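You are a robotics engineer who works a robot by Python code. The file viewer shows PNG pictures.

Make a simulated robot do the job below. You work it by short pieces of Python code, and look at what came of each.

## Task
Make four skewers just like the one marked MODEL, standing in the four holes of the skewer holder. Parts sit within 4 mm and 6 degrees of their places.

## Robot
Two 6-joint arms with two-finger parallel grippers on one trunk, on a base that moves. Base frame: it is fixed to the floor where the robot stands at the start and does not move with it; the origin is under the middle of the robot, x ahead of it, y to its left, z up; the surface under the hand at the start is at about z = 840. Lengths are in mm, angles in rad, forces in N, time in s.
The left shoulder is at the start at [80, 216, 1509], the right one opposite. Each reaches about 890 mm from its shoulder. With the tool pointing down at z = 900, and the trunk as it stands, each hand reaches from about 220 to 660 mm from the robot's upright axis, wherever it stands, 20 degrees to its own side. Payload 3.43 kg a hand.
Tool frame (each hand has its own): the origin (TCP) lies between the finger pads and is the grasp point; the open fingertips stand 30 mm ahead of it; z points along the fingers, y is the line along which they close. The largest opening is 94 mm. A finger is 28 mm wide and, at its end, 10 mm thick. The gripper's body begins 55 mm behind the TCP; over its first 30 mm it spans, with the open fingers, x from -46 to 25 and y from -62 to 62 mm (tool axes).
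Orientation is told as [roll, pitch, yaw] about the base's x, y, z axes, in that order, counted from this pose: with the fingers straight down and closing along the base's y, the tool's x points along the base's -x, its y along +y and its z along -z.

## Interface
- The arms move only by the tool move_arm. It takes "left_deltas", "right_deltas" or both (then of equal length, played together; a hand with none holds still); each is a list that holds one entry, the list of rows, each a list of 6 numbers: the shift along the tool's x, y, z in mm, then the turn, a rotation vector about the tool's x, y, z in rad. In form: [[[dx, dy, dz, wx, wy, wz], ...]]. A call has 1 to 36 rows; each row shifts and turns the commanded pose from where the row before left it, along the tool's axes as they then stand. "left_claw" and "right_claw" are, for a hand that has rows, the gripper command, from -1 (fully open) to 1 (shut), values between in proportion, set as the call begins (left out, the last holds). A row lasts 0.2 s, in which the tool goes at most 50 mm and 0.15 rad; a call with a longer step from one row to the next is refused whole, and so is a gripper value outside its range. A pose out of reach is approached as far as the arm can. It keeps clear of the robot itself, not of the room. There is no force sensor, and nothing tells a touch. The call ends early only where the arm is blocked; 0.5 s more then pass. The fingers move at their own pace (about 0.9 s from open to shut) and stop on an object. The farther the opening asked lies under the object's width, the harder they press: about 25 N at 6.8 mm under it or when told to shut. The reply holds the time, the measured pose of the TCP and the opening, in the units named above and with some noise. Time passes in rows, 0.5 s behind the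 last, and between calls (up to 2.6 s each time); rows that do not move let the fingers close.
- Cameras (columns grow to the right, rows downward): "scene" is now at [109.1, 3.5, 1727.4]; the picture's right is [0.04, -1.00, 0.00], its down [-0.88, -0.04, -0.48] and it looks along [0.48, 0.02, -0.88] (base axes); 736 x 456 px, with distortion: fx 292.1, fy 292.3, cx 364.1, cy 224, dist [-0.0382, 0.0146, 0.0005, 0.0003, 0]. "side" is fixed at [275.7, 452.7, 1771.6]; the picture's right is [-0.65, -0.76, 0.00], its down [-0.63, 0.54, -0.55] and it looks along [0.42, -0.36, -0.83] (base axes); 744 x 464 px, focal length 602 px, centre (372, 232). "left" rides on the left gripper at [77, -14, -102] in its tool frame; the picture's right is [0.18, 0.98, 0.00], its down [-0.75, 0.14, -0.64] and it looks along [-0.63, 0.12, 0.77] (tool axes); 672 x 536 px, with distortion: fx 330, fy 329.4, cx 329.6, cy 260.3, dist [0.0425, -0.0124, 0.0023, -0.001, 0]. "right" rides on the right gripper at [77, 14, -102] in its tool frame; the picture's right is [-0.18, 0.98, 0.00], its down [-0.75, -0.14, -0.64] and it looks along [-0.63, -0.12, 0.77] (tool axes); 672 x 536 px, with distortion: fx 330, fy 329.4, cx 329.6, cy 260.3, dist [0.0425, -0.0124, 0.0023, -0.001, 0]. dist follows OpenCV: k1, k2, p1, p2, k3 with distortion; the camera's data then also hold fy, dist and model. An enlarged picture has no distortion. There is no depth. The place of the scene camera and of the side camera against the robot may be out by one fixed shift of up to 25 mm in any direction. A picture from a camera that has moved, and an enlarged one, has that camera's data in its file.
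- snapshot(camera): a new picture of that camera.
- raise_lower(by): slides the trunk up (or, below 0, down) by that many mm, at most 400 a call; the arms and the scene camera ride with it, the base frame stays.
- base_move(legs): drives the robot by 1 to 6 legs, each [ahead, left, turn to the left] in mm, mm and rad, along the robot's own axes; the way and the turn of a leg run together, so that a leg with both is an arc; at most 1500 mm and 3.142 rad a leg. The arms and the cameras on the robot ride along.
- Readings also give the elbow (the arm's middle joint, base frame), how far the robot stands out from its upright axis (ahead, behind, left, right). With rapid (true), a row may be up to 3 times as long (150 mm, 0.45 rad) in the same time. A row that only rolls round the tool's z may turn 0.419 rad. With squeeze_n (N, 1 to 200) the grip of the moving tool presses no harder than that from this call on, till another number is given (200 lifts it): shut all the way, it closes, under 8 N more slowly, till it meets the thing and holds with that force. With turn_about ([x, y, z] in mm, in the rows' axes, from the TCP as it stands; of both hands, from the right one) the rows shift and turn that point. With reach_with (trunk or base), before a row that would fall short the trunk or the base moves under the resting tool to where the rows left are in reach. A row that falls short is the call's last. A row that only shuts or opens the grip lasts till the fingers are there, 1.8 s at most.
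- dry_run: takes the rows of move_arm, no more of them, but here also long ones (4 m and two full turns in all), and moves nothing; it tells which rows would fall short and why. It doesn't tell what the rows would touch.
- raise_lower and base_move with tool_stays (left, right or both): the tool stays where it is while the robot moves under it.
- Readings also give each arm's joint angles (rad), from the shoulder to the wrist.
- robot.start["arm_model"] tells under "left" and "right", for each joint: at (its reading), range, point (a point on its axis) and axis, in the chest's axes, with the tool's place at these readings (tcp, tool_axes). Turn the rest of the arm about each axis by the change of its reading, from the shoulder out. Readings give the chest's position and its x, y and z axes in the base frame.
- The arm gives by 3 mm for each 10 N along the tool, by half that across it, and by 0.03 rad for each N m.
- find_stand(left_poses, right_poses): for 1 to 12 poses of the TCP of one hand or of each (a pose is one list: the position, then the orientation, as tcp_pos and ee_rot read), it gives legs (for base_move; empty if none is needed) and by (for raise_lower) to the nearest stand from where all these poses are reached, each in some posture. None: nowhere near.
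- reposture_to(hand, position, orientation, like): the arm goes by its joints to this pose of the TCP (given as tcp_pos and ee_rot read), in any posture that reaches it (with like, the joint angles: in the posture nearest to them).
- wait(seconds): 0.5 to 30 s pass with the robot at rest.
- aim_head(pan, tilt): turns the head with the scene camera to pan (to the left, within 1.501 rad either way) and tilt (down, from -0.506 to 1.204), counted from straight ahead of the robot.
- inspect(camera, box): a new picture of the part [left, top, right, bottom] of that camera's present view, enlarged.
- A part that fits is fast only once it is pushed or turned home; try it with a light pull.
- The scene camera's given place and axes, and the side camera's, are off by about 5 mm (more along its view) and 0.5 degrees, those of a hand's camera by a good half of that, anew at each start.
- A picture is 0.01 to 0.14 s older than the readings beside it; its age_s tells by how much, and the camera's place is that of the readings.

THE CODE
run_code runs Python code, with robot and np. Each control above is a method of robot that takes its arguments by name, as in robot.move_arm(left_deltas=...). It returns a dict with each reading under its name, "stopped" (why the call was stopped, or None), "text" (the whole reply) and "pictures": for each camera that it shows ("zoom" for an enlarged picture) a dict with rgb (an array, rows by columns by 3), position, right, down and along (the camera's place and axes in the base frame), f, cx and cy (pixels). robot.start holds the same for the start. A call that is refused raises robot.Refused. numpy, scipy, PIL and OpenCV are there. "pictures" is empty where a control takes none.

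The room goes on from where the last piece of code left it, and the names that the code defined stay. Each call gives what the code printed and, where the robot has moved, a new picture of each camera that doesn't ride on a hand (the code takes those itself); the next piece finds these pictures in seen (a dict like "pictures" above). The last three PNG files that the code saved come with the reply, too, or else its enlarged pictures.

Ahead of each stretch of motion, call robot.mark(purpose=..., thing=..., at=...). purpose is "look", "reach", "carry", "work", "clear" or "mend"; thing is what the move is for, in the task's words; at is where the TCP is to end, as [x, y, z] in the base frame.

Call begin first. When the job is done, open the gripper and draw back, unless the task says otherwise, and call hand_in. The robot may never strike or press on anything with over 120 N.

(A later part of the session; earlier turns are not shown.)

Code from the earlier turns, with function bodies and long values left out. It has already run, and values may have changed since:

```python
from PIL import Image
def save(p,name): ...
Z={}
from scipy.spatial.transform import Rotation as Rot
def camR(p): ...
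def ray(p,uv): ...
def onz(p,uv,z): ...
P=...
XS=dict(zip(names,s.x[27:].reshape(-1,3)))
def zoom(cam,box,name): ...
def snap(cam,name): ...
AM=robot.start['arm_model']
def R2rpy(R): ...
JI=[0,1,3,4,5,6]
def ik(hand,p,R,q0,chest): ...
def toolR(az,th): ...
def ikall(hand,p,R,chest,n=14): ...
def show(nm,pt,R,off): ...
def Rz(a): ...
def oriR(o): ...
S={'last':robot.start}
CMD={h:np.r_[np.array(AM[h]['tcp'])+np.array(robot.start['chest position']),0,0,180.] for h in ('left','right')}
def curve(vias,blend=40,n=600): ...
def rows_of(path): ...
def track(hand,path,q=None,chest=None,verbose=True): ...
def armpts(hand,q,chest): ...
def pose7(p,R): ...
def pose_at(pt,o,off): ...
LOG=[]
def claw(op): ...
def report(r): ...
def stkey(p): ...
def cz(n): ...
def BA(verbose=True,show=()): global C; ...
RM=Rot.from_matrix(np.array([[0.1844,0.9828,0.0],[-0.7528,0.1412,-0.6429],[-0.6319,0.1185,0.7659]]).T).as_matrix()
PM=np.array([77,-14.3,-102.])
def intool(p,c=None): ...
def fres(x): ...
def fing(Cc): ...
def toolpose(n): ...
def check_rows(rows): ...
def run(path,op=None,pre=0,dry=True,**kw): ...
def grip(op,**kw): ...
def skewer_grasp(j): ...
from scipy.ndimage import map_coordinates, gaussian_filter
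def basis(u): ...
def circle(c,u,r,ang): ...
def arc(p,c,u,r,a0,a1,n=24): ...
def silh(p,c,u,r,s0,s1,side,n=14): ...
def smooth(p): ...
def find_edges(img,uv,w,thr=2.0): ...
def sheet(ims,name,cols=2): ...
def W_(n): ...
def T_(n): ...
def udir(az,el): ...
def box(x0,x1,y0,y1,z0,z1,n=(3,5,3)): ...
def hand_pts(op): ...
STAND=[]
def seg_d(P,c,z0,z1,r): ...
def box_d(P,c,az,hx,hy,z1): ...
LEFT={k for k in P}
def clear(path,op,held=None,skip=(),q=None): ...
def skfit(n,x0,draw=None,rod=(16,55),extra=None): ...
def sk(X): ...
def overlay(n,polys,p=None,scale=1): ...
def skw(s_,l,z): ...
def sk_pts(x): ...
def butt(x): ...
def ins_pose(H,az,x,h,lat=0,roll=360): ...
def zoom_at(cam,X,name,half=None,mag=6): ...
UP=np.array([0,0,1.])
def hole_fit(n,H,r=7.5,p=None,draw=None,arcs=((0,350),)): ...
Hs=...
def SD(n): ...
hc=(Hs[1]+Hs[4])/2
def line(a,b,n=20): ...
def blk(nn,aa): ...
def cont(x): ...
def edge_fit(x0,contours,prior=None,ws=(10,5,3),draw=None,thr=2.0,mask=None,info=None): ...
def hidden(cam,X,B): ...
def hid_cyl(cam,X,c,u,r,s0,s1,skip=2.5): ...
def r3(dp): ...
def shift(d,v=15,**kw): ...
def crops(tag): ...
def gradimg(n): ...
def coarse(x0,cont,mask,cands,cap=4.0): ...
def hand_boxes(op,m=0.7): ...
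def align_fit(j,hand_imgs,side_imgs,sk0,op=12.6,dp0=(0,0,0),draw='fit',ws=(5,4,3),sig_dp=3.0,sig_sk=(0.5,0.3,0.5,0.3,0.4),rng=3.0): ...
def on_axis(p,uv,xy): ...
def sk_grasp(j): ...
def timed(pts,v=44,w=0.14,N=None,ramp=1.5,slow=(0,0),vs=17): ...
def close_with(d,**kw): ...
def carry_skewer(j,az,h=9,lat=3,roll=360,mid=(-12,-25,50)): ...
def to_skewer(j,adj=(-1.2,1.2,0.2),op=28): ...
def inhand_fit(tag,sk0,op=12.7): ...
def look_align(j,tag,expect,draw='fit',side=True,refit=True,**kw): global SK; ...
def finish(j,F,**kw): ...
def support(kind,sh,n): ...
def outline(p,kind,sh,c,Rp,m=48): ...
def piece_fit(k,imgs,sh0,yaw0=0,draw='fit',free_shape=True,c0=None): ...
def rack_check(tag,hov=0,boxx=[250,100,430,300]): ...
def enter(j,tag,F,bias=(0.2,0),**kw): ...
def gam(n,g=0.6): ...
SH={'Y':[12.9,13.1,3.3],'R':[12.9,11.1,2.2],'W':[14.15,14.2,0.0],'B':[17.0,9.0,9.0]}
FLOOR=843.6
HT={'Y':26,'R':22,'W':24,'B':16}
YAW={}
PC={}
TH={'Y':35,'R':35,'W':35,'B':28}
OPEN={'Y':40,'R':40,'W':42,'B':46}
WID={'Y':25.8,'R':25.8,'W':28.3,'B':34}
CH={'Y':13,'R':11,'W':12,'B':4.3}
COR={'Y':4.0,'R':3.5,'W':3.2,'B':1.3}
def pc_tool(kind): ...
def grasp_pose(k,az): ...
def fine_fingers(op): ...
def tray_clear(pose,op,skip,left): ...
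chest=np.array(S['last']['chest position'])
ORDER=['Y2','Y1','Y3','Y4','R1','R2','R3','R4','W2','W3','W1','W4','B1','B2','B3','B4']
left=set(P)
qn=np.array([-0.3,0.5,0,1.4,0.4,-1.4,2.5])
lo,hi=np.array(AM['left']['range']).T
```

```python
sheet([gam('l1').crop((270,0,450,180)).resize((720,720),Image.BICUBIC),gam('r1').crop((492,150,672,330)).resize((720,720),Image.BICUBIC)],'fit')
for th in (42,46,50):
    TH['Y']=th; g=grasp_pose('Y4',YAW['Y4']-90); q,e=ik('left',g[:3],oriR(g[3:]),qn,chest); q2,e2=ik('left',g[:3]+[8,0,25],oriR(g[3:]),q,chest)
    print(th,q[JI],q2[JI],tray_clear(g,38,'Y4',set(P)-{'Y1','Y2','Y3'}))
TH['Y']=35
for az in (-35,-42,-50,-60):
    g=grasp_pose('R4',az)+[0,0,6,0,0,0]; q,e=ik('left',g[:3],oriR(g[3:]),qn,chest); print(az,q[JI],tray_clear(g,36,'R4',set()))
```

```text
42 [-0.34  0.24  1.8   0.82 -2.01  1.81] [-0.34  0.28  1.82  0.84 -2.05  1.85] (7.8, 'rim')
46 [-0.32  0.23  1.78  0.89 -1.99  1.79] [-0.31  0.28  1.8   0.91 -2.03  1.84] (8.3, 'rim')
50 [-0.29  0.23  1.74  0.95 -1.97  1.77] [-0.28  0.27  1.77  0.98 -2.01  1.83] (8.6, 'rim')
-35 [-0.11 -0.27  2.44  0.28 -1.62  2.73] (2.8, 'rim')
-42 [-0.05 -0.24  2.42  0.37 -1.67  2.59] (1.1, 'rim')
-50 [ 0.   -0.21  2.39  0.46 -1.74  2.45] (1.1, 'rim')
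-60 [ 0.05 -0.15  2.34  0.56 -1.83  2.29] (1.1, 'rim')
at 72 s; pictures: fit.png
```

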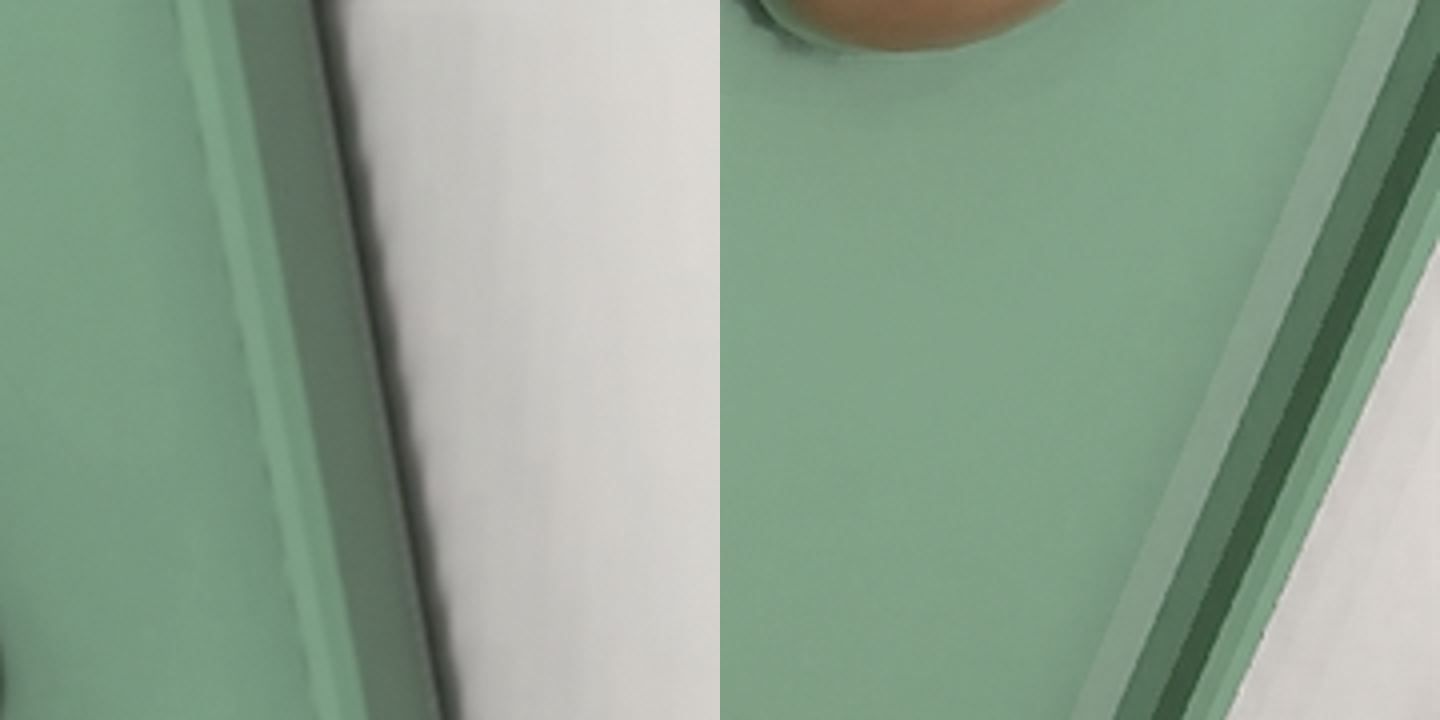

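```python
def plane(p,a,b): o,d1=ray(p,a); _,d2=ray(p,b); n=np.cross(d1,d2); return n,n@o
def line_at(pl1,pl2,x): return np.linalg.solve(np.array([pl1[0],pl2[0],[1,0,0]]),[pl1[1],pl2[1],x])
loc=lambda X:(np.array(X)-[567.5,-63.4,0])@Rz(-4.8)
print(loc(line_at(plane(cz('l1'),(328,0),(361.5,180)),plane(cz('r1'),(672,210),(619.5,330)),650)),loc(line_at(plane(cz('l1'),(315.5,0),(349.5,180)),plane(cz('r1'),(672,182.5),(607,330)),650)),loc(onz(cz('r1'),(649.5,150),843.6)))
print(loc(PC['R4']),loc(PC['R1']),loc(PC['Y4']),loc(PC['B4']),loc(PC['B1']))
print('front inner top',loc(onz(cz('sF'),(500,464),851)),loc(onz(cz('sF'),(744,290),851)),'front floor edge',loc(onz(cz('sF'),(744,268),843.6)))
c0=CMD['left']; back=-oriR(c0[3:])[:,2]
g=grasp_pose('Y2',YAW['Y2']-90)+[0,0,1.5,0,0,0]; hv=g+[0,0,30,0,0,0]
pl=curve([c0,c0+np.r_[48*back+[0,0,10],0,0,0],g+[0,0,75,0,0,0],hv],blend=[20,22]); path=timed(pl,slow=(20,10),w=0.146)
Q=clear(path,40,skip=('Y2',)); print(Q[::3][:,JI]); print(len(path))
```

```text
[ 65.07 210.98 851.4 ] [ 65.38 207.32 851.37] [ 85.29 201.13 843.6 ]
[-180.02  170.04  854.6 ] [174.35 150.58 854.6 ] [-161.48   -7.16  856.6 ] [-156.16  -82.7   847.9 ] [ 67.48 162.16 847.9 ]
front inner top [-203.75  -81.33  851.  ] [-205.46 -139.26  851.  ] front floor edge [-201.6  -147.59  843.6 ]
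left rows 41 ik err 0.02 limit margin [1.58 1.37 0.85 1.92 0.18 0.88] max dq 0.14 end [-0.25  0.78  1.05  0.62 -1.76  1.77]
{'hand/holder': (6, 0.0), 'hand/sk3': (9, 1.0), 'hand/Y1': (15, 41.0), 'hand/sk2': (34, 0.0), 'hand/tray': (35, 41.0), 'elbow/R4': (36, 5.3), 'hand/W2': (41, 29.3), 'elbow/tray': (43, 12.0)}
[[-0.23  0.59  1.14 -0.95 -1.05 -2.06]
 [-0.28  0.53  1.33 -0.92 -1.16 -2.12]
 [-0.28  0.45  1.5  -0.74 -1.12 -1.87]
 [-0.25  0.4   1.6  -0.53 -1.08 -1.61]
 [-0.23  0.38  1.67 -0.31 -1.08 -1.35]
 [-0.2   0.37  1.71 -0.09 -1.11 -1.08]
 [-0.17  0.38  1.72  0.11 -1.18 -0.78]
 [-0.14  0.41  1.7   0.28 -1.27 -0.46]
 [-0.13  0.46  1.65  0.42 -1.37 -0.1 ]
 [-0.13  0.52  1.58  0.53 -1.48  0.27]
 [-0.14  0.58  1.49  0.6  -1.59  0.67]
 [-0.17  0.66  1.38  0.64 -1.69  1.07]
 [-0.21  0.74  1.25  0.65 -1.78  1.48]
 [-0.25  0.8   1.1   0.63 -1.8   1.8 ]]
42
at 72 s; pictures: none, as the robot has not moved
```

```python
def tray_clear(pose,op,skip,left):
    X=fine_fingers(op)@oriR(pose[3:]).T+pose[:3]; best=[]
    m=np.abs(loc(X)[:,:2]).max(1); prof=np.array([[201,843.6],[202,845.6],[203,847.5],[204,849.5],[205,851.4],[207,851.4],[209,851.4],[211,851.4]])
    best.append((np.hypot(m[:,None]-prof[:,0],X[:,2:]-prof[:,1]).min(),'rim'))
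    best.append((box_d(X,np.array([636.3,-154.5]),-4.8,5,91,856.5).min(),'bar1')); best.append((box_d(X,np.array([522,-148.5]),-4.8,5,91,861).min(),'bar2'))
    for k in left:
        if k!=skip: best.append(((box_d(X,PC[k],YAW[k],13,13,FLOOR+26) if k[0]=='Y' else seg_d(X,PC[k],840,FLOOR+HT[k[0]],WID[k[0]]/2)).min(),k))
    b=min(best); return round(float(b[0]),1),b[1]
p1=timed(curve([c0,c0+np.r_[46*back+[0,0,10],0,0,0]]),v=24)
c1=p1[-1]; mid=np.r_[690,120,965,5,34,265]
p2=timed(curve([c1,mid,g+[0,0,70,0,0,0],hv],blend=[90,20]),slow=(0,8),w=0.146)
clear(p1,28); clear(p2,40,skip=('Y2',),q=track('left',p1,verbose=False)[-1])
assert len(p2)<=37
robot.mark(purpose='clear',thing='skewer',at=[float(x) for x in c1[:3]])
run(p1)
robot.mark(purpose='reach',thing='yellow cube',at=[float(x) for x in g[:3]])
run(p2,op=40)
snap('left','p0'); zoom('left',[255,110,415,238],'p0a')
```

```text
left rows 4 ik err 0.02 limit margin [1.58 1.57 1.1  1.92 0.82 0.86] max dq 0.08 end [-0.29  0.52  1.35 -0.92 -1.18 -2.15]
{'hand/sk3': (3, 1.0), 'hand/holder': (6, 0.0), 'hand/sk2': (37, 0.0), 'elbow/R4': (39, 2.3), 'hand/tray': (42, 0.0)}
left rows 36 ik err 0.00 limit margin [1.58 1.37 0.91 1.94 0.18 0.86] max dq 0.14 end [-0.25  0.78  1.05  0.62 -1.76  1.77]
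{'hand/Y1': (15, 36.0), 'hand/sk3': (34, 0.0), 'hand/holder': (35, 0.0), 'hand/tray': (35, 36.0), 'elbow/R4': (39, 0.0), 'hand/W2': (41, 36.0)}
t 73.6 stopped None tcp [729.5 182.4 938.1] err [-1.18  0.61 -2.44] rot err deg [0.03 0.16 0.05] open 27.8 chest [-0.8, 0.8, 1263.6]
t 81.1 stopped None tcp [633.9 -44.7 910.9] err [-2.33  0.33 -0.8 ] rot err deg [-0.03 -0.09 -0.13] open 39.8 chest [-0.8, 0.8, 1263.6]
at 81 s; pictures: scene, side, p0.png, p0a.png
```

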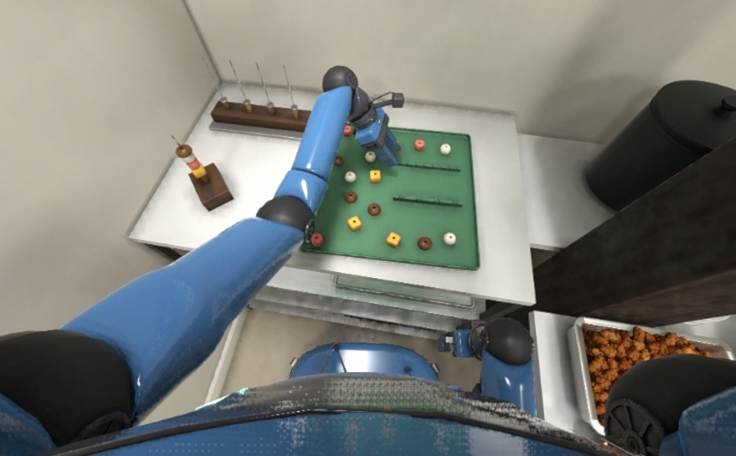

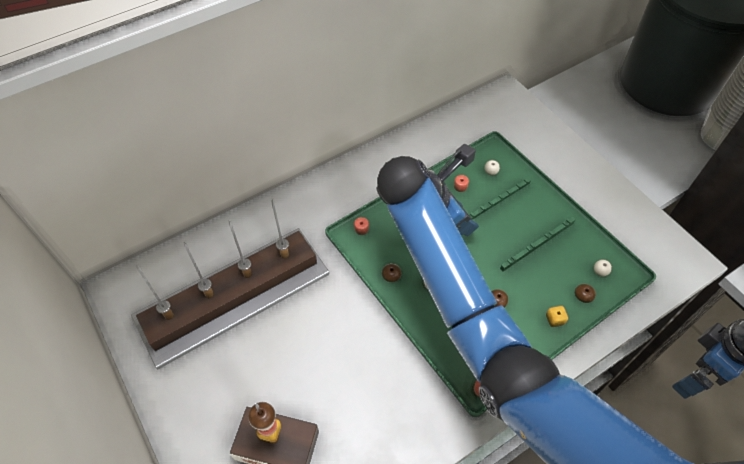

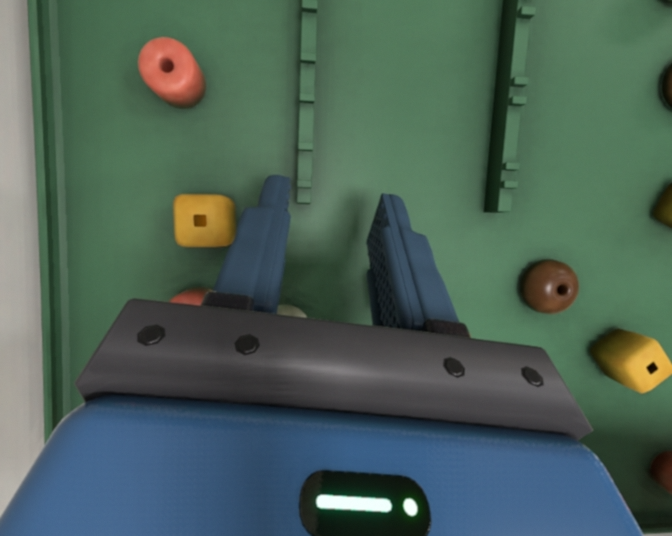

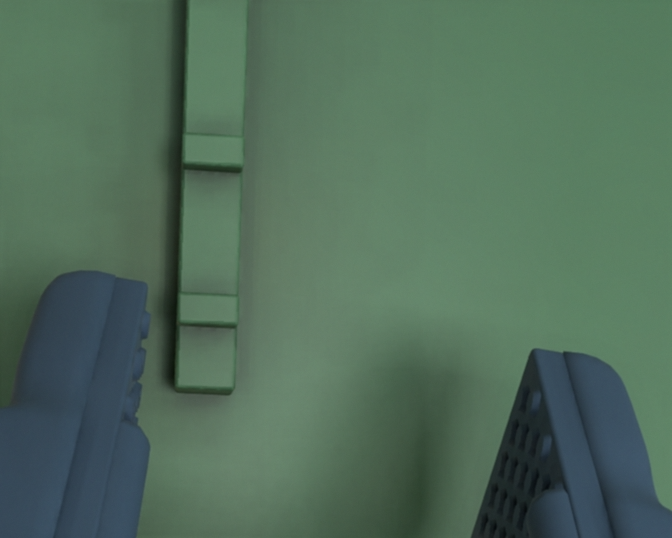

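```python
print(S['last']['text'])
zoom('scene',[325,120,445,215],'mv'); 
print(onz(cz('mv'),(300,270),860))
clear(p2,40,q=np.array(LOG[-2]['r']['left_joint angles']))
for i,p in enumerate(p2):
    X=hand_pts(40)@oriR(p[3:]).T+p[:3]; print(i,p.round(0),X[np.argmin(X[:,2])].round(0))
```

```text
t: 81.1
left_tcp_pos: [633.9, -44.7, 910.9]
left_ee_rot: [-0.002, 0.611, 1.373]
left_opening: 39.8
left_joint angles: [-0.244, 0.77, 0.0, 1.073, 0.625, -1.761, 1.768]
left_elbow: [352.5, 147.8, 1029.7]
right_tcp_pos: [190.0, -223.0, 774.8]
right_ee_rot: [0.0, -0.073, 0.005]
right_opening: 93.9
right_joint angles: [0.091, -0.763, 0.0, 2.461, 0.007, -1.627, -0.093]
right_elbow: [-142.3, -192.4, 975.8]
left joints allow a turn about the tool's z of: [4.712, -1.222]
trunk travel left (down, up): [-592.0, 248.0]
robot x, y, heading: [3.2, -0.3, 0.003]
stands out: [710.0, 332.0, 304.0, 305.0]
chest position: [-0.8, 0.8, 1263.6]
chest axes: [[1.0, 0.0, -0.0001], [0.0, 1.0, 0.0], [0.0001, 0.0, 1.0]]
head pan, tilt: [0.044, 1.072]
[588.28  -0.58 860.  ]
left rows 36 ik err 0.01 limit margin [1.58 1.37 0.91 1.94 0.18 0.86] max dq 0.14 end [-0.25  0.78  1.05  0.62 -1.76  1.77]
{'hand/Y2': (9, 36.0), 'hand/Y1': (15, 36.0), 'hand/sk3': (34, 0.0), 'hand/holder': (35, 0.0), 'hand/tray': (35, 36.0), 'elbow/R4': (39, 0.0), 'hand/W2': (41, 36.0)}
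0 [731. 182. 941.  38.  65. 360.] [760. 179. 915.]
1 [729. 180. 941.  37.  64. 357.] [728. 216. 914.]
2 [726. 175. 943.  34.  62. 349.] [725. 207. 912.]
3 [722. 169. 946.  31.  59. 341.] [722. 196. 910.]
4 [719. 163. 948.  28.  56. 332.] [718. 185. 909.]
5 [715. 157. 950.  25.  53. 323.] [714. 174. 909.]
6 [711. 152. 953.  22.  50. 313.] [709. 162. 909.]
7 [707. 145. 955.  19.  47. 304.] [705. 150. 911.]
8 [703. 139. 957.  15.  44. 295.] [700. 138. 913.]
9 [698. 133. 960.  12.  40. 285.] [694. 126. 916.]
10 [694. 126. 962.   8.  38. 275.] [690. 114. 919.]
11 [691. 119. 963.   4.  36. 264.] [682. 130. 921.]
12 [688. 112. 964.  -0.  35. 253.] [678. 117. 920.]
13 [685. 105. 963.  -5.  34. 241.] [675. 104. 920.]
14 [683.  98. 963.  -9.  34. 230.] [672.  91. 920.]
15 [680.  91. 963. -14.  34. 218.] [670.  78. 921.]
16 [678.  83. 962. -19.  34. 206.] [667.  65. 923.]
17 [676.  76. 961. -23.  34. 195.] [665.  53. 925.]
18 [673.  69. 961. -28.  34. 183.] [663.  41. 927.]
19 [671.  62. 960. -32.  34. 171.] [687.  84. 925.]
20 [669.  55. 960. -37.  34. 160.] [681.  75. 922.]
21 [666.  47. 959. -42.  34. 148.] [674.  65. 919.]
22 [664.  40. 959. -46.  34. 137.] [667.  55. 916.]
23 [662.  33. 958. -51.  35. 125.] [660.  44. 915.]
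24 [659.  26. 957. -56.  35. 114.] [653.  34. 914.]
25 [657.  18. 957. -60.  35. 102.] [646.  23. 914.]
26 [655.  11. 956. -65.  35.  90.] [639.  12. 914.]
27 [652.   4. 956. -70.  35.  79.] [656.  16. 913.]
28 [650.  -3. 955. -74.  35.  67.] [648.   7. 912.]
29 [648. -10. 954. -79.  35.  56.] [640.  -2. 911.]
30 [645. -18. 954. -83.  35.  44.] [633. -11. 912.]
31 [643. -25. 953. -88.  35.  33.] [625. -20. 913.]
32 [640. -32. 953. -93.  35.  21.] [618. -28. 915.]
33 [638. -39. 952. -97.  35.  10.] [611. -37. 917.]
34 [ 636.  -45.  936. -101.   35.    0.] [606. -45. 903.]
35 [ 636.  -45.  917. -101.   35.    0.] [615. -47. 885.]
36 [ 636.  -45.  912. -101.   35.    0.] [615. -47. 879.]
at 81 s; pictures: mv.png
```

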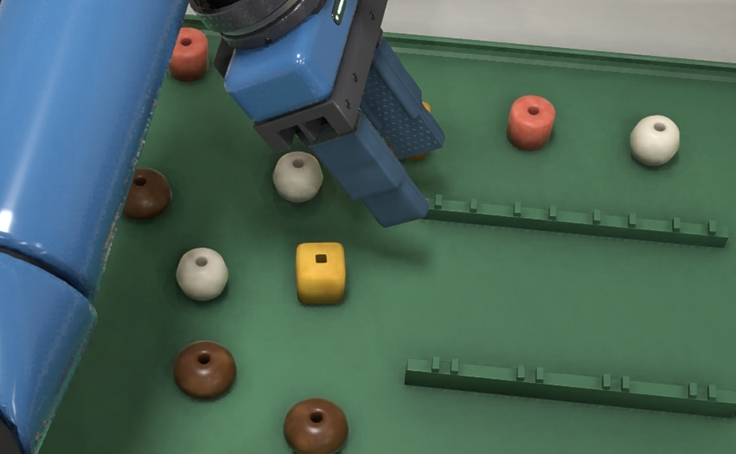

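```python
def redness(n):
    "picture in which shadows on the green tray give no edge"
    a=Z[n]['rgb'].astype(float)+12; s_=a.sum(2,keepdims=True); ch=a/s_
    Z[n]['sm']=gaussian_filter(np.concatenate([ch[...,:2]*600,a[...,:1]*0.35],2),(1,1,0))
def locate(k,n,c0=None,yaw0=None,rng=6,draw=None):
    "place of a standing piece from one fixed-camera picture, its height being known"
    kind=k[0]; zc=FLOOR+{'Y':13,'R':11,'W':12,'B':4.2}[kind]; c0=PC[k] if c0 is None else c0; yaw0=YAW.get(k,0) if yaw0 is None else yaw0; p=W_(n)
    cont=lambda x:[(p,outline(p,kind,SH[kind],np.r_[x[:2],zc],Rz(x[2])))]
    g=np.arange(-rng,rng+.01,0.4); cd=np.array(np.meshgrid(g,g,[0])).reshape(3,-1).T
    x1,sc=coarse(np.r_[c0[:2],yaw0],cont,None,cd,cap=25); redness(n)
    x,m,cnt=edge_fit(x1,cont,prior=lambda x:(x[2:]-yaw0)/20,ws=(6,4,3),draw=draw,thr=1.5); return x,m,cnt,sc.max()/48
x,m,cnt,sc=locate('Y2','mv',c0=np.array([588,-1.]),yaw0=2,draw='fit'); print(x,m,cnt,sc)
for k in ('R3','W1','W3','B2','W2'): print(k,locate(k,'mv')[0][:2]-PC[k][:2])
zoom_at('scene',[420,-60,850],'mv2',mag=4.5)
for k in ('Y3','Y4','B4','W4','B3'): xx=locate(k,'mv2')[0]; print(k,xx[:2]-PC[k][:2],xx[2])
zoom_at('side',(Hs[1]+Hs[2])/2+[0,0,90],'t12',mag=5); zoom_at('side',(Hs[3]+Hs[4])/2+[0,0,90],'t34',mag=5); zoom_at('scene',hc+[0,0,90],'tc',mag=4.5)
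sheet([Image.fromarray(Z[n]['rgb']) for n in ('t12','t34','tc')],'fit2')
```

```text
[589.67 -11.65   5.35] 0.3193846627670815 48 2.213184729610917
R3 [1.1  0.23]
W1 [1.15 0.1 ]
W3 [0.47 0.21]
B2 [0.27 0.55]
W2 [0.74 0.45]
Y3 [ 0.89 -0.08] 32.984309416113426
Y4 [ 0.95 -0.54] -27.934290012058714
B4 [ 0.23 -0.07] 0.004035466156581144
W4 [ 0.92 -0.69] 0.0
B3 [0.29 0.25] 0.0001174113382456489
at 81 s; pictures: fit.png, fit2.png
```

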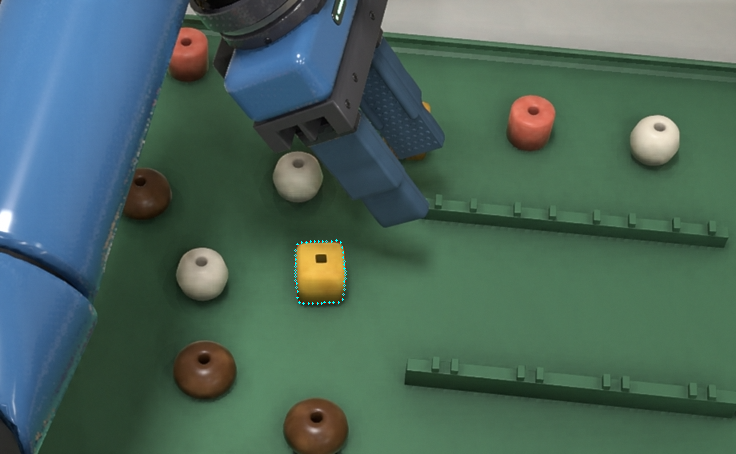

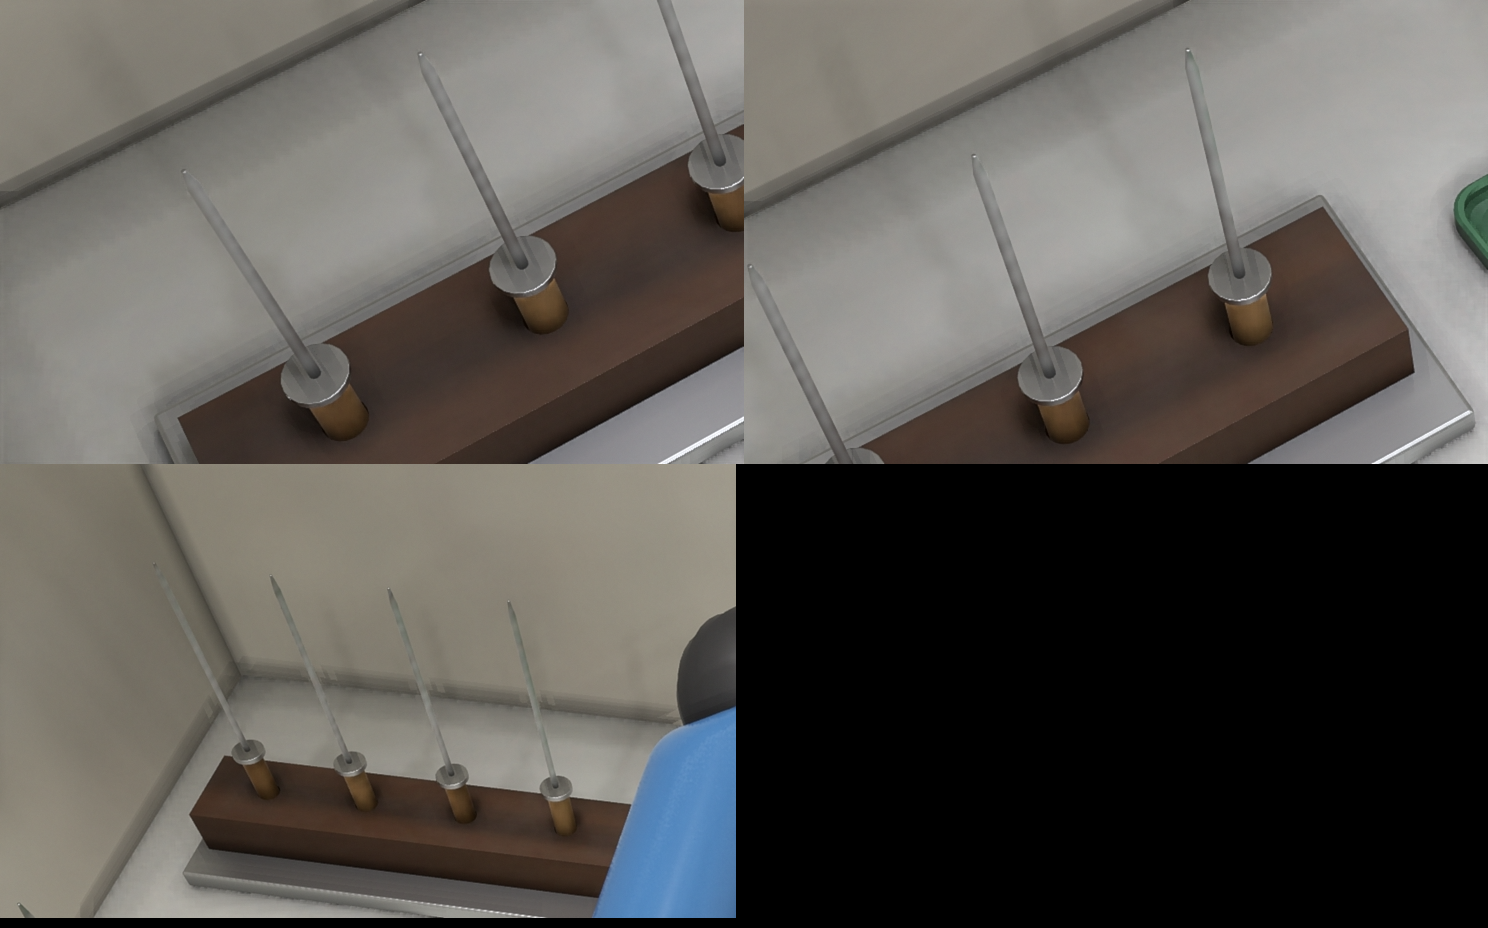

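```python
TIP={1:onz(SD('t12'),(184,172),1040.6),2:onz(SD('t12'),(420.5,54.5),1040.6),3:onz(SD('t34'),(974.5-744,157),1040.6),4:onz(SD('t34'),(1188-744,51),1040.6)}
for j,uv in zip((1,2,3,4),((155,565.5-464),(271.5,577-464),(389.5,590-464),(509.5,602.5-464))): print(j,TIP[j]-Hs[j],onz(cz('tc'),uv,1040.6)-Hs[j])
PC['Y2'][:2]=[589.0,-11.8]; YAW['Y2']=5.35; XS['Y2'][:2]=PC['Y2'][:2]
ERRG=np.array([-1.2,0.2,-1.2])
g=grasp_pose('Y2',YAW['Y2']-90); g[:3]-=ERRG; print(tray_clear(g,40,'Y2',LEFT))
c0=CMD['left']; path=timed(curve([c0,g+[0,0,36,0,0,0],g],blend=8),slow=(0,25),vs=15); clear(path,40)
robot.mark(purpose='reach',thing='yellow cube',at=[float(x) for x in g[:3]])
run(path)
zoom('left',[255,150,415,278],'p0a'); zoom_at('scene',PC['Y2'],'p0c'); save(Z['p0c'],'p0c.png')
```

```text
1 [ -0.67  -0.07 160.45] [ -1.42  -1.25 160.45]
2 [ -0.48  -0.45 160.45] [ -0.41  -1.2  160.45]
3 [ -0.82  -0.23 160.45] [ -0.67  -1.34 160.45]
4 [ -0.67  -0.26 160.45] [ -0.3   -1.48 160.45]
(17.1, 'W2')
left rows 6 ik err 0.01 limit margin [1.62 1.38 1.02 2.24 0.2  0.93] max dq 0.21 end [-0.21  0.49  1.48  0.59 -1.73  2.04]
{'hand/Y2': (0, 6.0), 'hand/tray': (5, 6.0), 'hand/Y1': (15, 0.0), 'hand/W2': (16, 5.0), 'hand/W3': (34, 6.0), 'hand/B2': (36, 6.0), 'hand/B3': (41, 6.0)}
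t 82.9 stopped None tcp [589.5  -4.9 880.7] err [-0.03 -0.11 -0.7 ] rot err deg [-0.1  -0.24 -0.13] open 39.8 chest [-0.8, 0.8, 1263.6]
at 83 s; pictures: scene, side, p0a.png, p0c.png
```

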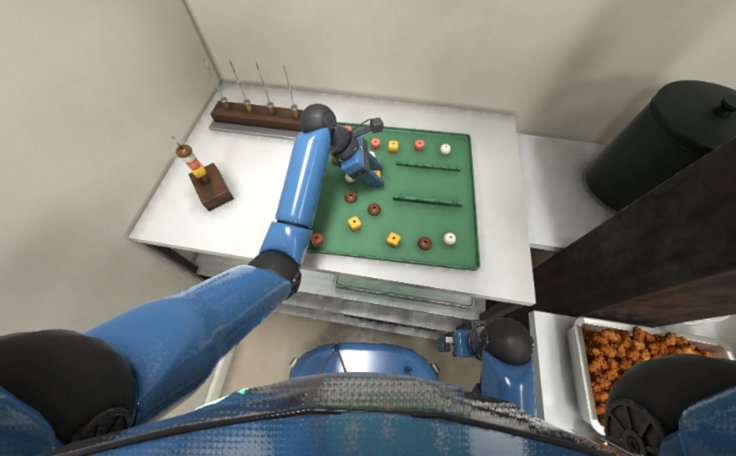

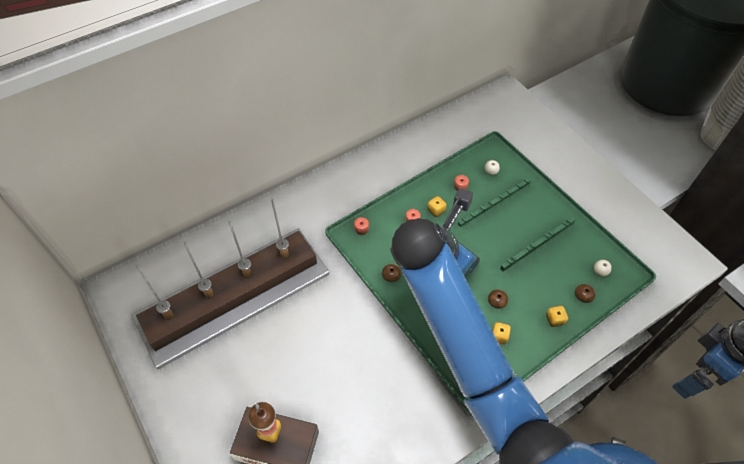

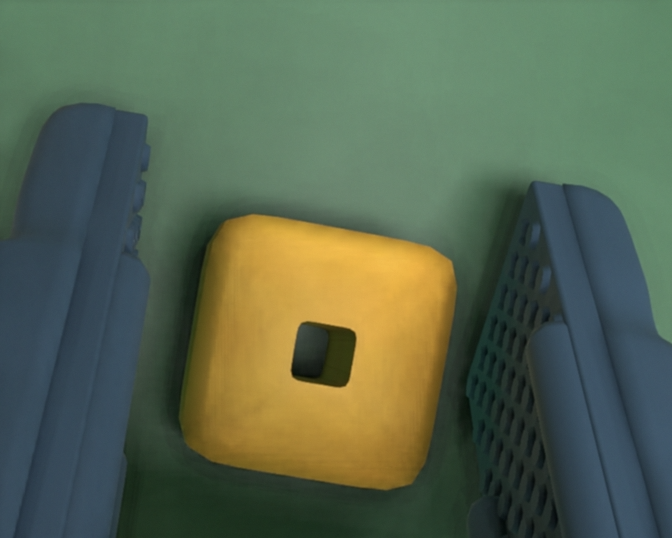

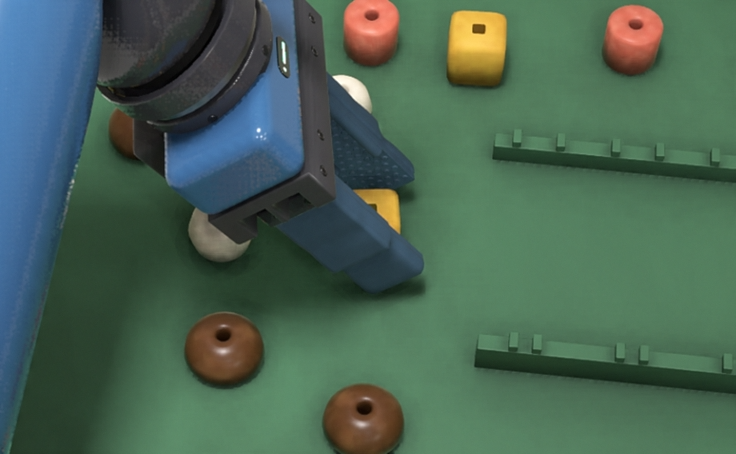

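```python
MID={'Y':13,'R':11,'W':12,'B':4.2}
def piece_R(kind,x):
    "axes of the piece in the tool frame; x = yaw, forward tip, sideways tip in deg"
    R=toolR(0,TH[kind]).T   # world (azimuth 0) in tool axes
    return R@Rot.from_euler('zyx',x,degrees=True).as_matrix()
def rim(kind,c,Rp,z,r,n=32):
    t=np.linspace(0,2*np.pi,n,endpoint=False)+np.pi/n; d=np.c_[np.cos(t),np.sin(t)]
    if kind=='Y': d=d/((np.abs(d)**8).sum(1)**(1/8))[:,None]
    return c+np.c_[r*d,np.full(n,z)]@Rp.T
HR={'Y':3.0,'R':3.05,'W':3.05,'B':3.05}
def hand_piece(kind,n,op,x0=None,rng=4.5,draw='fit',bottom=False,sig_h=1.0,sig_t=2.0):
    p=T_(n); c0=pc_tool(kind) if x0 is None else x0[:3]; Rw=piece_R(kind,[0,0,0]); a0=np.zeros(3) if x0 is None else x0[3:6]
    def cont(x):
        c=c0+Rw@x[:3]; Rp=piece_R(kind,x[3:6]); sh=np.array(SH[kind])*(1+x[6]/100)
        out=[(p,outline(p,kind,sh,c+Rp[:,2]*(MID[kind]-CH[kind]),Rp,64),1.5),(p,rim(kind,c,Rp,HT[kind]-CH[kind]-(0 if kind=='Y' else 0.5),HR[kind]+x[7]))]
        if bottom: out.append((p,rim(kind,c,Rp,-CH[kind],HR[kind]+x[7])))
        return out
    def mask(x,p,X):
        ok=~hidden(np.array(p['position']),X,hand_boxes(op,m=1.0))
        c=c0+Rw@x[:3]; Rp=piece_R(kind,x[3:6]); q=(X-c)@Rp
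        if abs(q[:,2].mean()+CH[kind])<0.01 and len(X)==32:
            cq=(np.array(p['position'])-c)@Rp; t=HT[kind]/(cq[2]-q[:,2]); top=q+(cq-q)*t[:,None]
            ok&=(np.abs(top[:,:2]).max(1) if kind=='Y' else np.hypot(top[:,0],top[:,1]))<HR[kind]-0.25
        return ok
    xs=np.r_[0,0,0,a0,0,0]; g=np.arange(-rng,rng+.01,0.25); cd=np.array(np.meshgrid(g,g,[-1.5,0,1.5])).reshape(3,-1).T
    x1,sc=coarse(xs,cont,mask,np.c_[cd,np.zeros((len(cd),5))],cap=12)
    x,m,k=edge_fit(x1,cont,prior=lambda x:np.r_[x[2]/sig_h,(x[3]-a0[0])/5,(x[4:6]-a0[1:])/sig_t,x[6]/1.0,x[7]/0.2],ws=(7,5,3),mask=mask,draw=draw,thr=1.0)
    res=np.r_[c0+Rw@x[:3],x[3:6]]; print(kind,'off (fwd,left,up)',Rw.T@(res[:3]-pc_tool(kind)),'yaw,tips',x[3:6],'size',x[6:],'med %.2f n %d'%(m,k)); return res
xp=hand_piece('Y','p0a',40,bottom=True)
```

```text
Y off (fwd,left,up) [-0.73 -0.52  0.27] yaw,tips [-0.89  0.12 -0.04] size [1.25 0.07] med 0.31 n 109
at 83 s; pictures: fit.png
```

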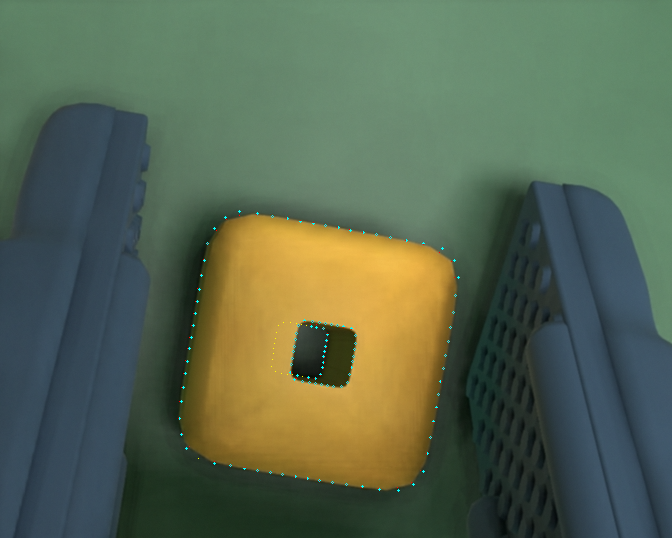

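```python
def close_piece(kind,d=(0,0,0)):
    c0=CMD['left']; d=np.array(d,float)
    if np.linalg.norm(d)<1e-9: r=grip(WID[kind]-4.5)
    else:
        c1=c0+np.r_[d,0,0,0]; r=run(np.array([c0,c1,c1]),op=WID[kind]-4.5,dry=False)
    return r
r=close_piece('Y'); assert 23.5<r['left_opening']<27
zoom('left',[255,150,415,278],'p1a'); xp=hand_piece('Y','p1a',r['left_opening'],bottom=True)
LEFT.discard('Y2')
AZH={1:-7.4,2:-7.4,3:-7.4,4:-11.5}; ERRH=np.array([-0.9,0.0,-2.0]); GAP=8
def piece_pts(kind,xp): return (xp[:3]+np.linspace(-CH[kind]+6,HT[kind]-CH[kind]-6,3)[:,None]*piece_R(kind,xp[3:])[:,2],WID[kind]/2)
def foot(kind,xp): return xp[:3]-CH[kind]*piece_R(kind,xp[3:])[:,2]
def carry_piece(kind,xp,j,az=None,lift=(0,0,40),lat=1.5,mid=None):
    c0=CMD['left']; o=[AZH[j] if az is None else az,TH[kind],0]; R=oriR(o)
    want=np.array([0,0,GAP])-lat*R[:,1]; tg=np.r_[TIP[j]+want-R@foot(kind,xp)-ERRH,o]
    pre=tg+np.r_[-45*udir(o[0],0)+[0,-8,14],0,0,0]
    vias=[c0,c0+np.r_[lift,0,0,0]]+([] if mid is None else [mid])+[pre,tg+[0,0,9,0,0,0],tg]
    path=timed(curve(vias,blend=[18]+([] if mid is None else [40])+[30,8]),slow=(8,10))
    clear(path,WID[kind],held=piece_pts(kind,xp)); return path,want
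path,want=carry_piece('Y',xp,1); print(path[-6:]); print(robot.dry_run(left_deltas=[rows_of(path)])['text'])
```

```text
t 83.4 stopped None tcp [587.5  -4.3 880.8] err [-2.03  0.49 -0.6 ] rot err deg [-0.1  -0.24 -0.13] open 24.9 chest [-0.8, 0.8, 1263.6]
Y off (fwd,left,up) [-0.24 -0.01  0.48] yaw,tips [-0.24  0.3  -0.45] size [0.79 0.05] med 0.21 n 76
left rows 17 ik err 0.02 limit margin [1.49 1.01 0.83 2.27 0.14 0.29] max dq 0.20 end [ 0.37  1.15  0.86  0.28 -1.47  2.7 ]
{'held/tray': (-6, 0.0), 'held/sk0': (2, 17.0), 'hand/tray': (5, 0.0), 'hand/sk0': (15, 17.0), 'hand/W2': (23, 0.0), 'held/W3': (30, 3.3), 'hand/W3': (32, 0.0), 'hand/sk1': (36, 12.3), 'hand/B2': (39, 0.0), 'held/W2': (40, 2.7), 'held/sk1': (43, 13.3)}
[[ 723.56  344.35 1065.01  -22.79   35.      0.  ]
 [ 737.6   380.55 1079.87  -16.38   35.      0.  ]
 [ 756.09  415.63 1093.63  -10.21   35.      0.  ]
 [ 783.23  432.51 1097.71   -7.4    35.      0.  ]
 [ 800.02  433.34 1091.95   -7.4    35.      0.  ]
 [ 801.53  433.41 1086.73   -7.4    35.      0.  ]]
every row is in reach
at 83 s; pictures: scene, side, p1a.png, fit.png
```

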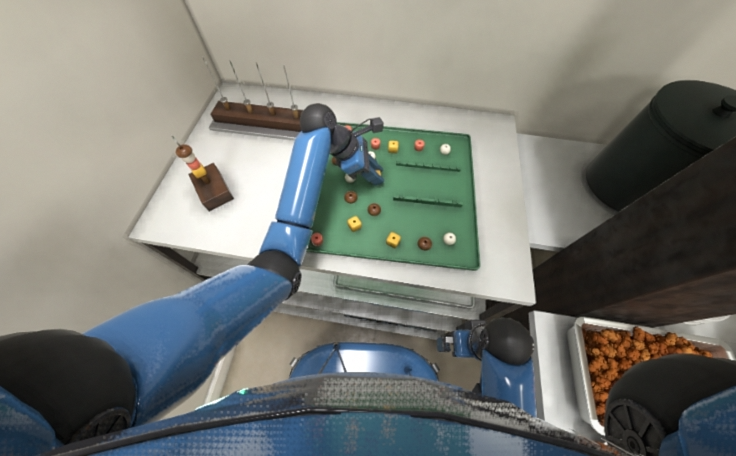

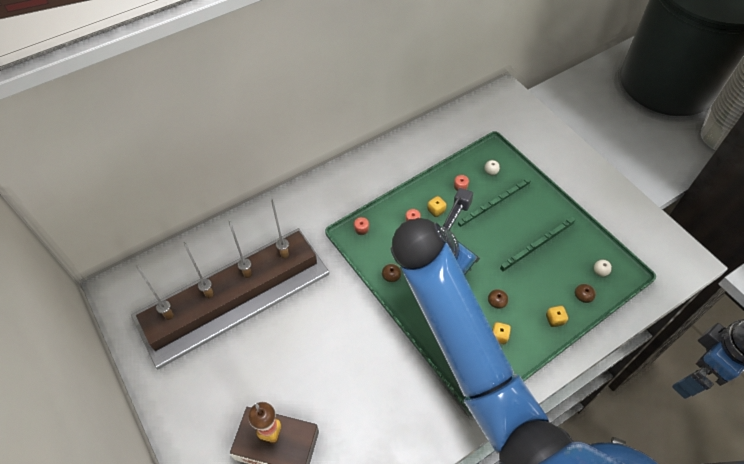

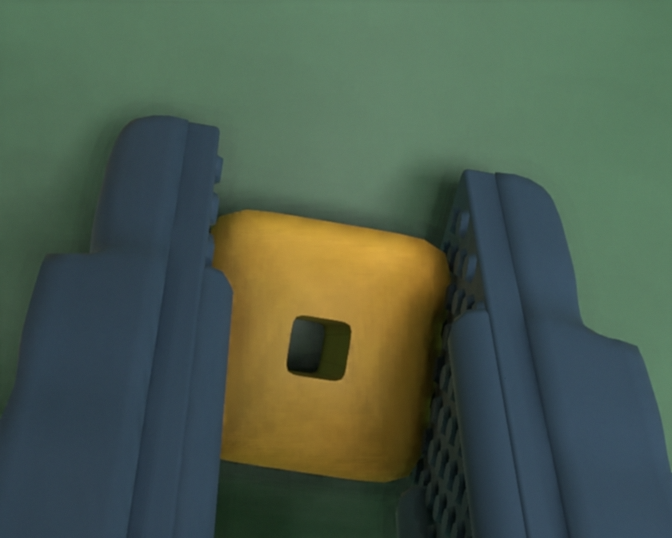

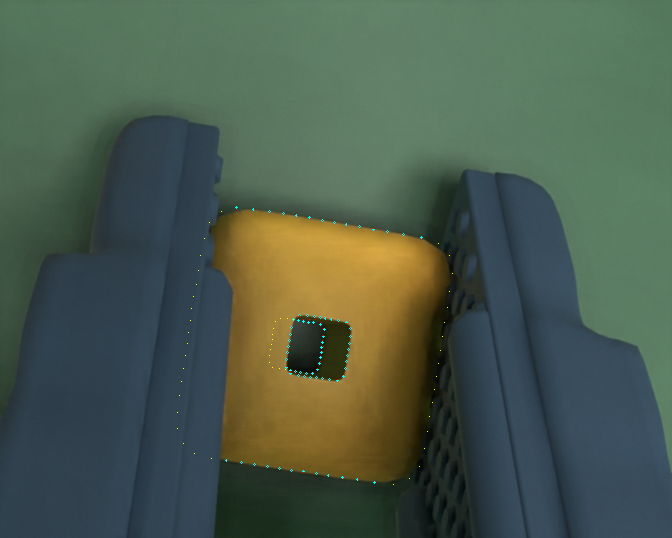

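```python
robot.mark(purpose='carry',thing='yellow cube',at=[float(x) for x in path[-1,:3]-[0,0,133]])
run(path,dry=False)
snap('left','q0'); zoom('left',[274,185,386,275],'q0a'); zoom_at('scene',TIP[1],'q0c',mag=8); save(Z['q0c'],'q0c.png')
```

```text
t 87.2 stopped None tcp [ 800.2  432.4 1085.6] err [-1.33 -1.01 -1.13] rot err deg [-0.04  0.06 -0.  ] open 24.5 chest [-0.8, 0.9, 1263.6]
at 87 s; pictures: scene, side, q0.png, q0a.png, q0c.png
```

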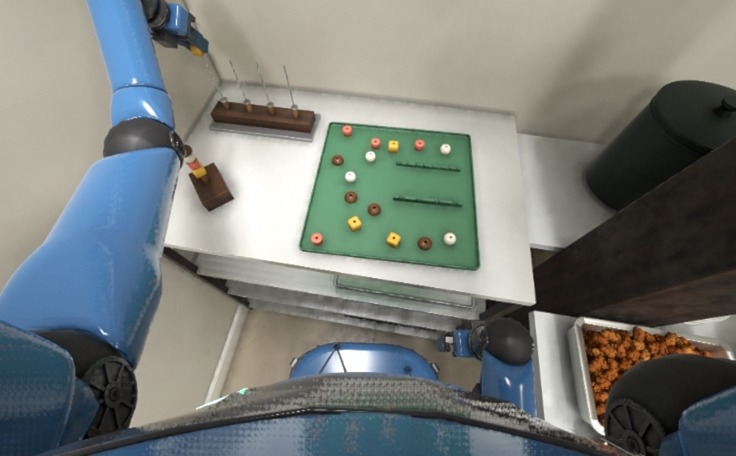

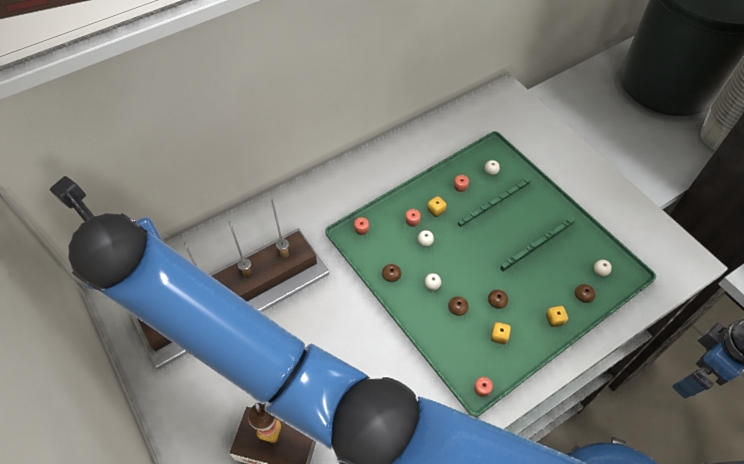

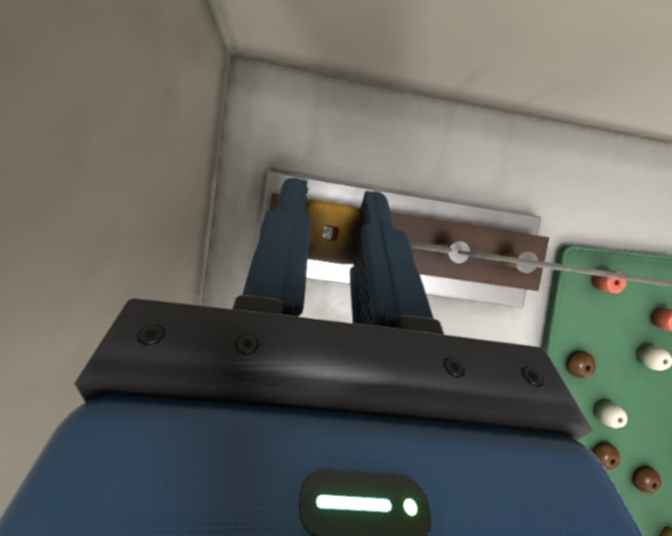

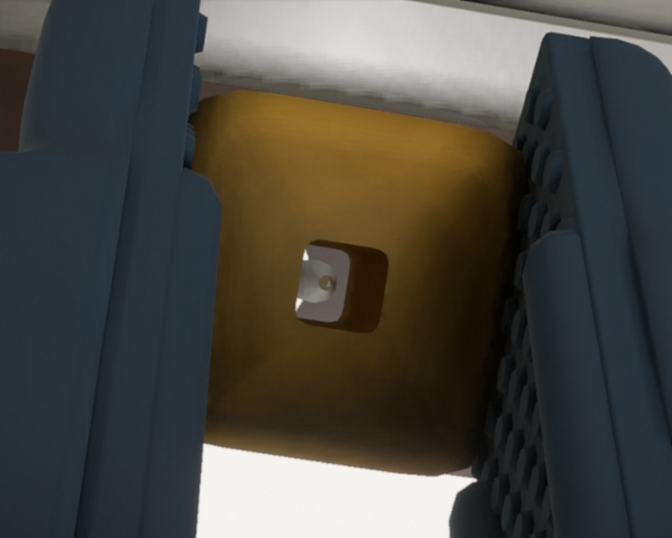

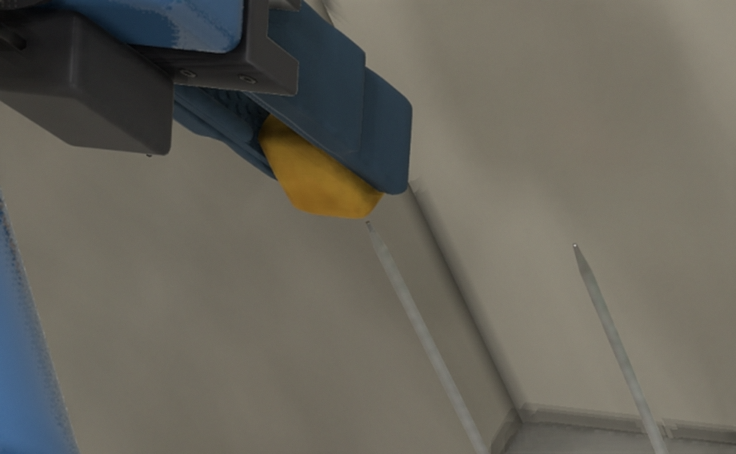

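```python
STACK={j:914.0 for j in Hs}
def hand_z():
    "best guess of the true TCP, from both readings and the command"
    p=robot.snapshot(camera='left')['pictures']['left']; R=camR(p)@RM.T
    return (np.array(p['position'])-R@PM+np.array(S['last']['left_tcp_pos'])+CMD['left'][:3]+[-0.8,0.2,-1.1])/3+[-0.2,-0.3,-1.3],R
def tip_offset(kind,xp,j,n,uv):
    pt,R=hand_z(); f=foot(kind,xp); gap=(pt+R@f)[2]-TIP[j][2]
    o,d=ray(T_(n),uv); up=R.T@UP; t=((f@up-gap)-o@up)/(d@up); off=R@(o+t*d-f)
    print('tip - foot: seen',off,'by readings',TIP[j]-(pt+R@f)); return off
def thread(kind,xp,j,off,name,az_end=None):
    c0=CMD['left']; pt,R=hand_z(); zf=(pt+R@foot(kind,xp))[2]; drop=zf-(STACK[j]+0.6); gap=-off[2]
    a=c0+np.r_[off[:2],-min(2.5,gap-3.5),0,0,0]; b=c0+np.r_[off[:2],-gap-8,0,0,0]
    # the rod's foot stands in the middle of the hole, wherever its tip leans
    lean=(Hs[j]-TIP[j])[:2]*min(1,drop/160); e=c0+np.r_[off[:2]+lean,-drop,0,0,0]
    if az_end is not None:
        f=foot(kind,xp); o=[az_end,e[4],e[5]]; e=np.r_[e[:3]+oriR(e[3:])@f-oriR(o)@f,o]
    rest=timed(curve([b,e]),v=30,slow=(0,8),vs=11,ramp=1.0)
    path=np.r_[[c0,a,(a+b)/2],rest]; clear(path,WID[kind],skip=(j-1,))
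    run(path); STACK[j]+=HT[kind]; STAND[j-1]=(Hs[j][0],Hs[j][1],STACK[j])
xp=hand_piece('Y','q0a',24.5,x0=xp,rng=1,bottom=True)
off=tip_offset('Y',xp,1,'q0a',(327,283))
thread('Y',xp,1,off,'yellow cube')
zoom('left',[274,185,386,275],'q1a'); zoom_at('scene',Hs[1]+[0,0,50],'q1c',mag=7); save(Z['q1c'],'q1c.png')
```

```text
Y off (fwd,left,up) [-0.18 -0.    0.7 ] yaw,tips [-0.23  0.04 -0.34] size [0.49 0.08] med 0.19 n 76
tip - foot: seen [-0.16 -2.27 -8.27] by readings [ 0.23 -0.87 -8.27]
left rows 10 ik err 0.01 limit margin [1.5  1.01 0.67 2.57 0.54 0.3 ] max dq 0.06 end [ 0.36  1.03  0.7   0.3  -1.19  2.62]
{'arm/model': (12, 10.0), 'hand/sk1': (20, 9.3), 'elbow/model': (24, 10.0), 'hand/holder': (40, 10.0)}
t 89.5 stopped None tcp [800.1 430.9 952. ] err [-1.83 -0.3  -0.46] rot err deg [-0.01 -0.06 -0.08] open 24.5 chest [-0.7, 0.8, 1263.6]
at 89 s; pictures: scene, side, fit.png, q1a.png, q1c.png
```

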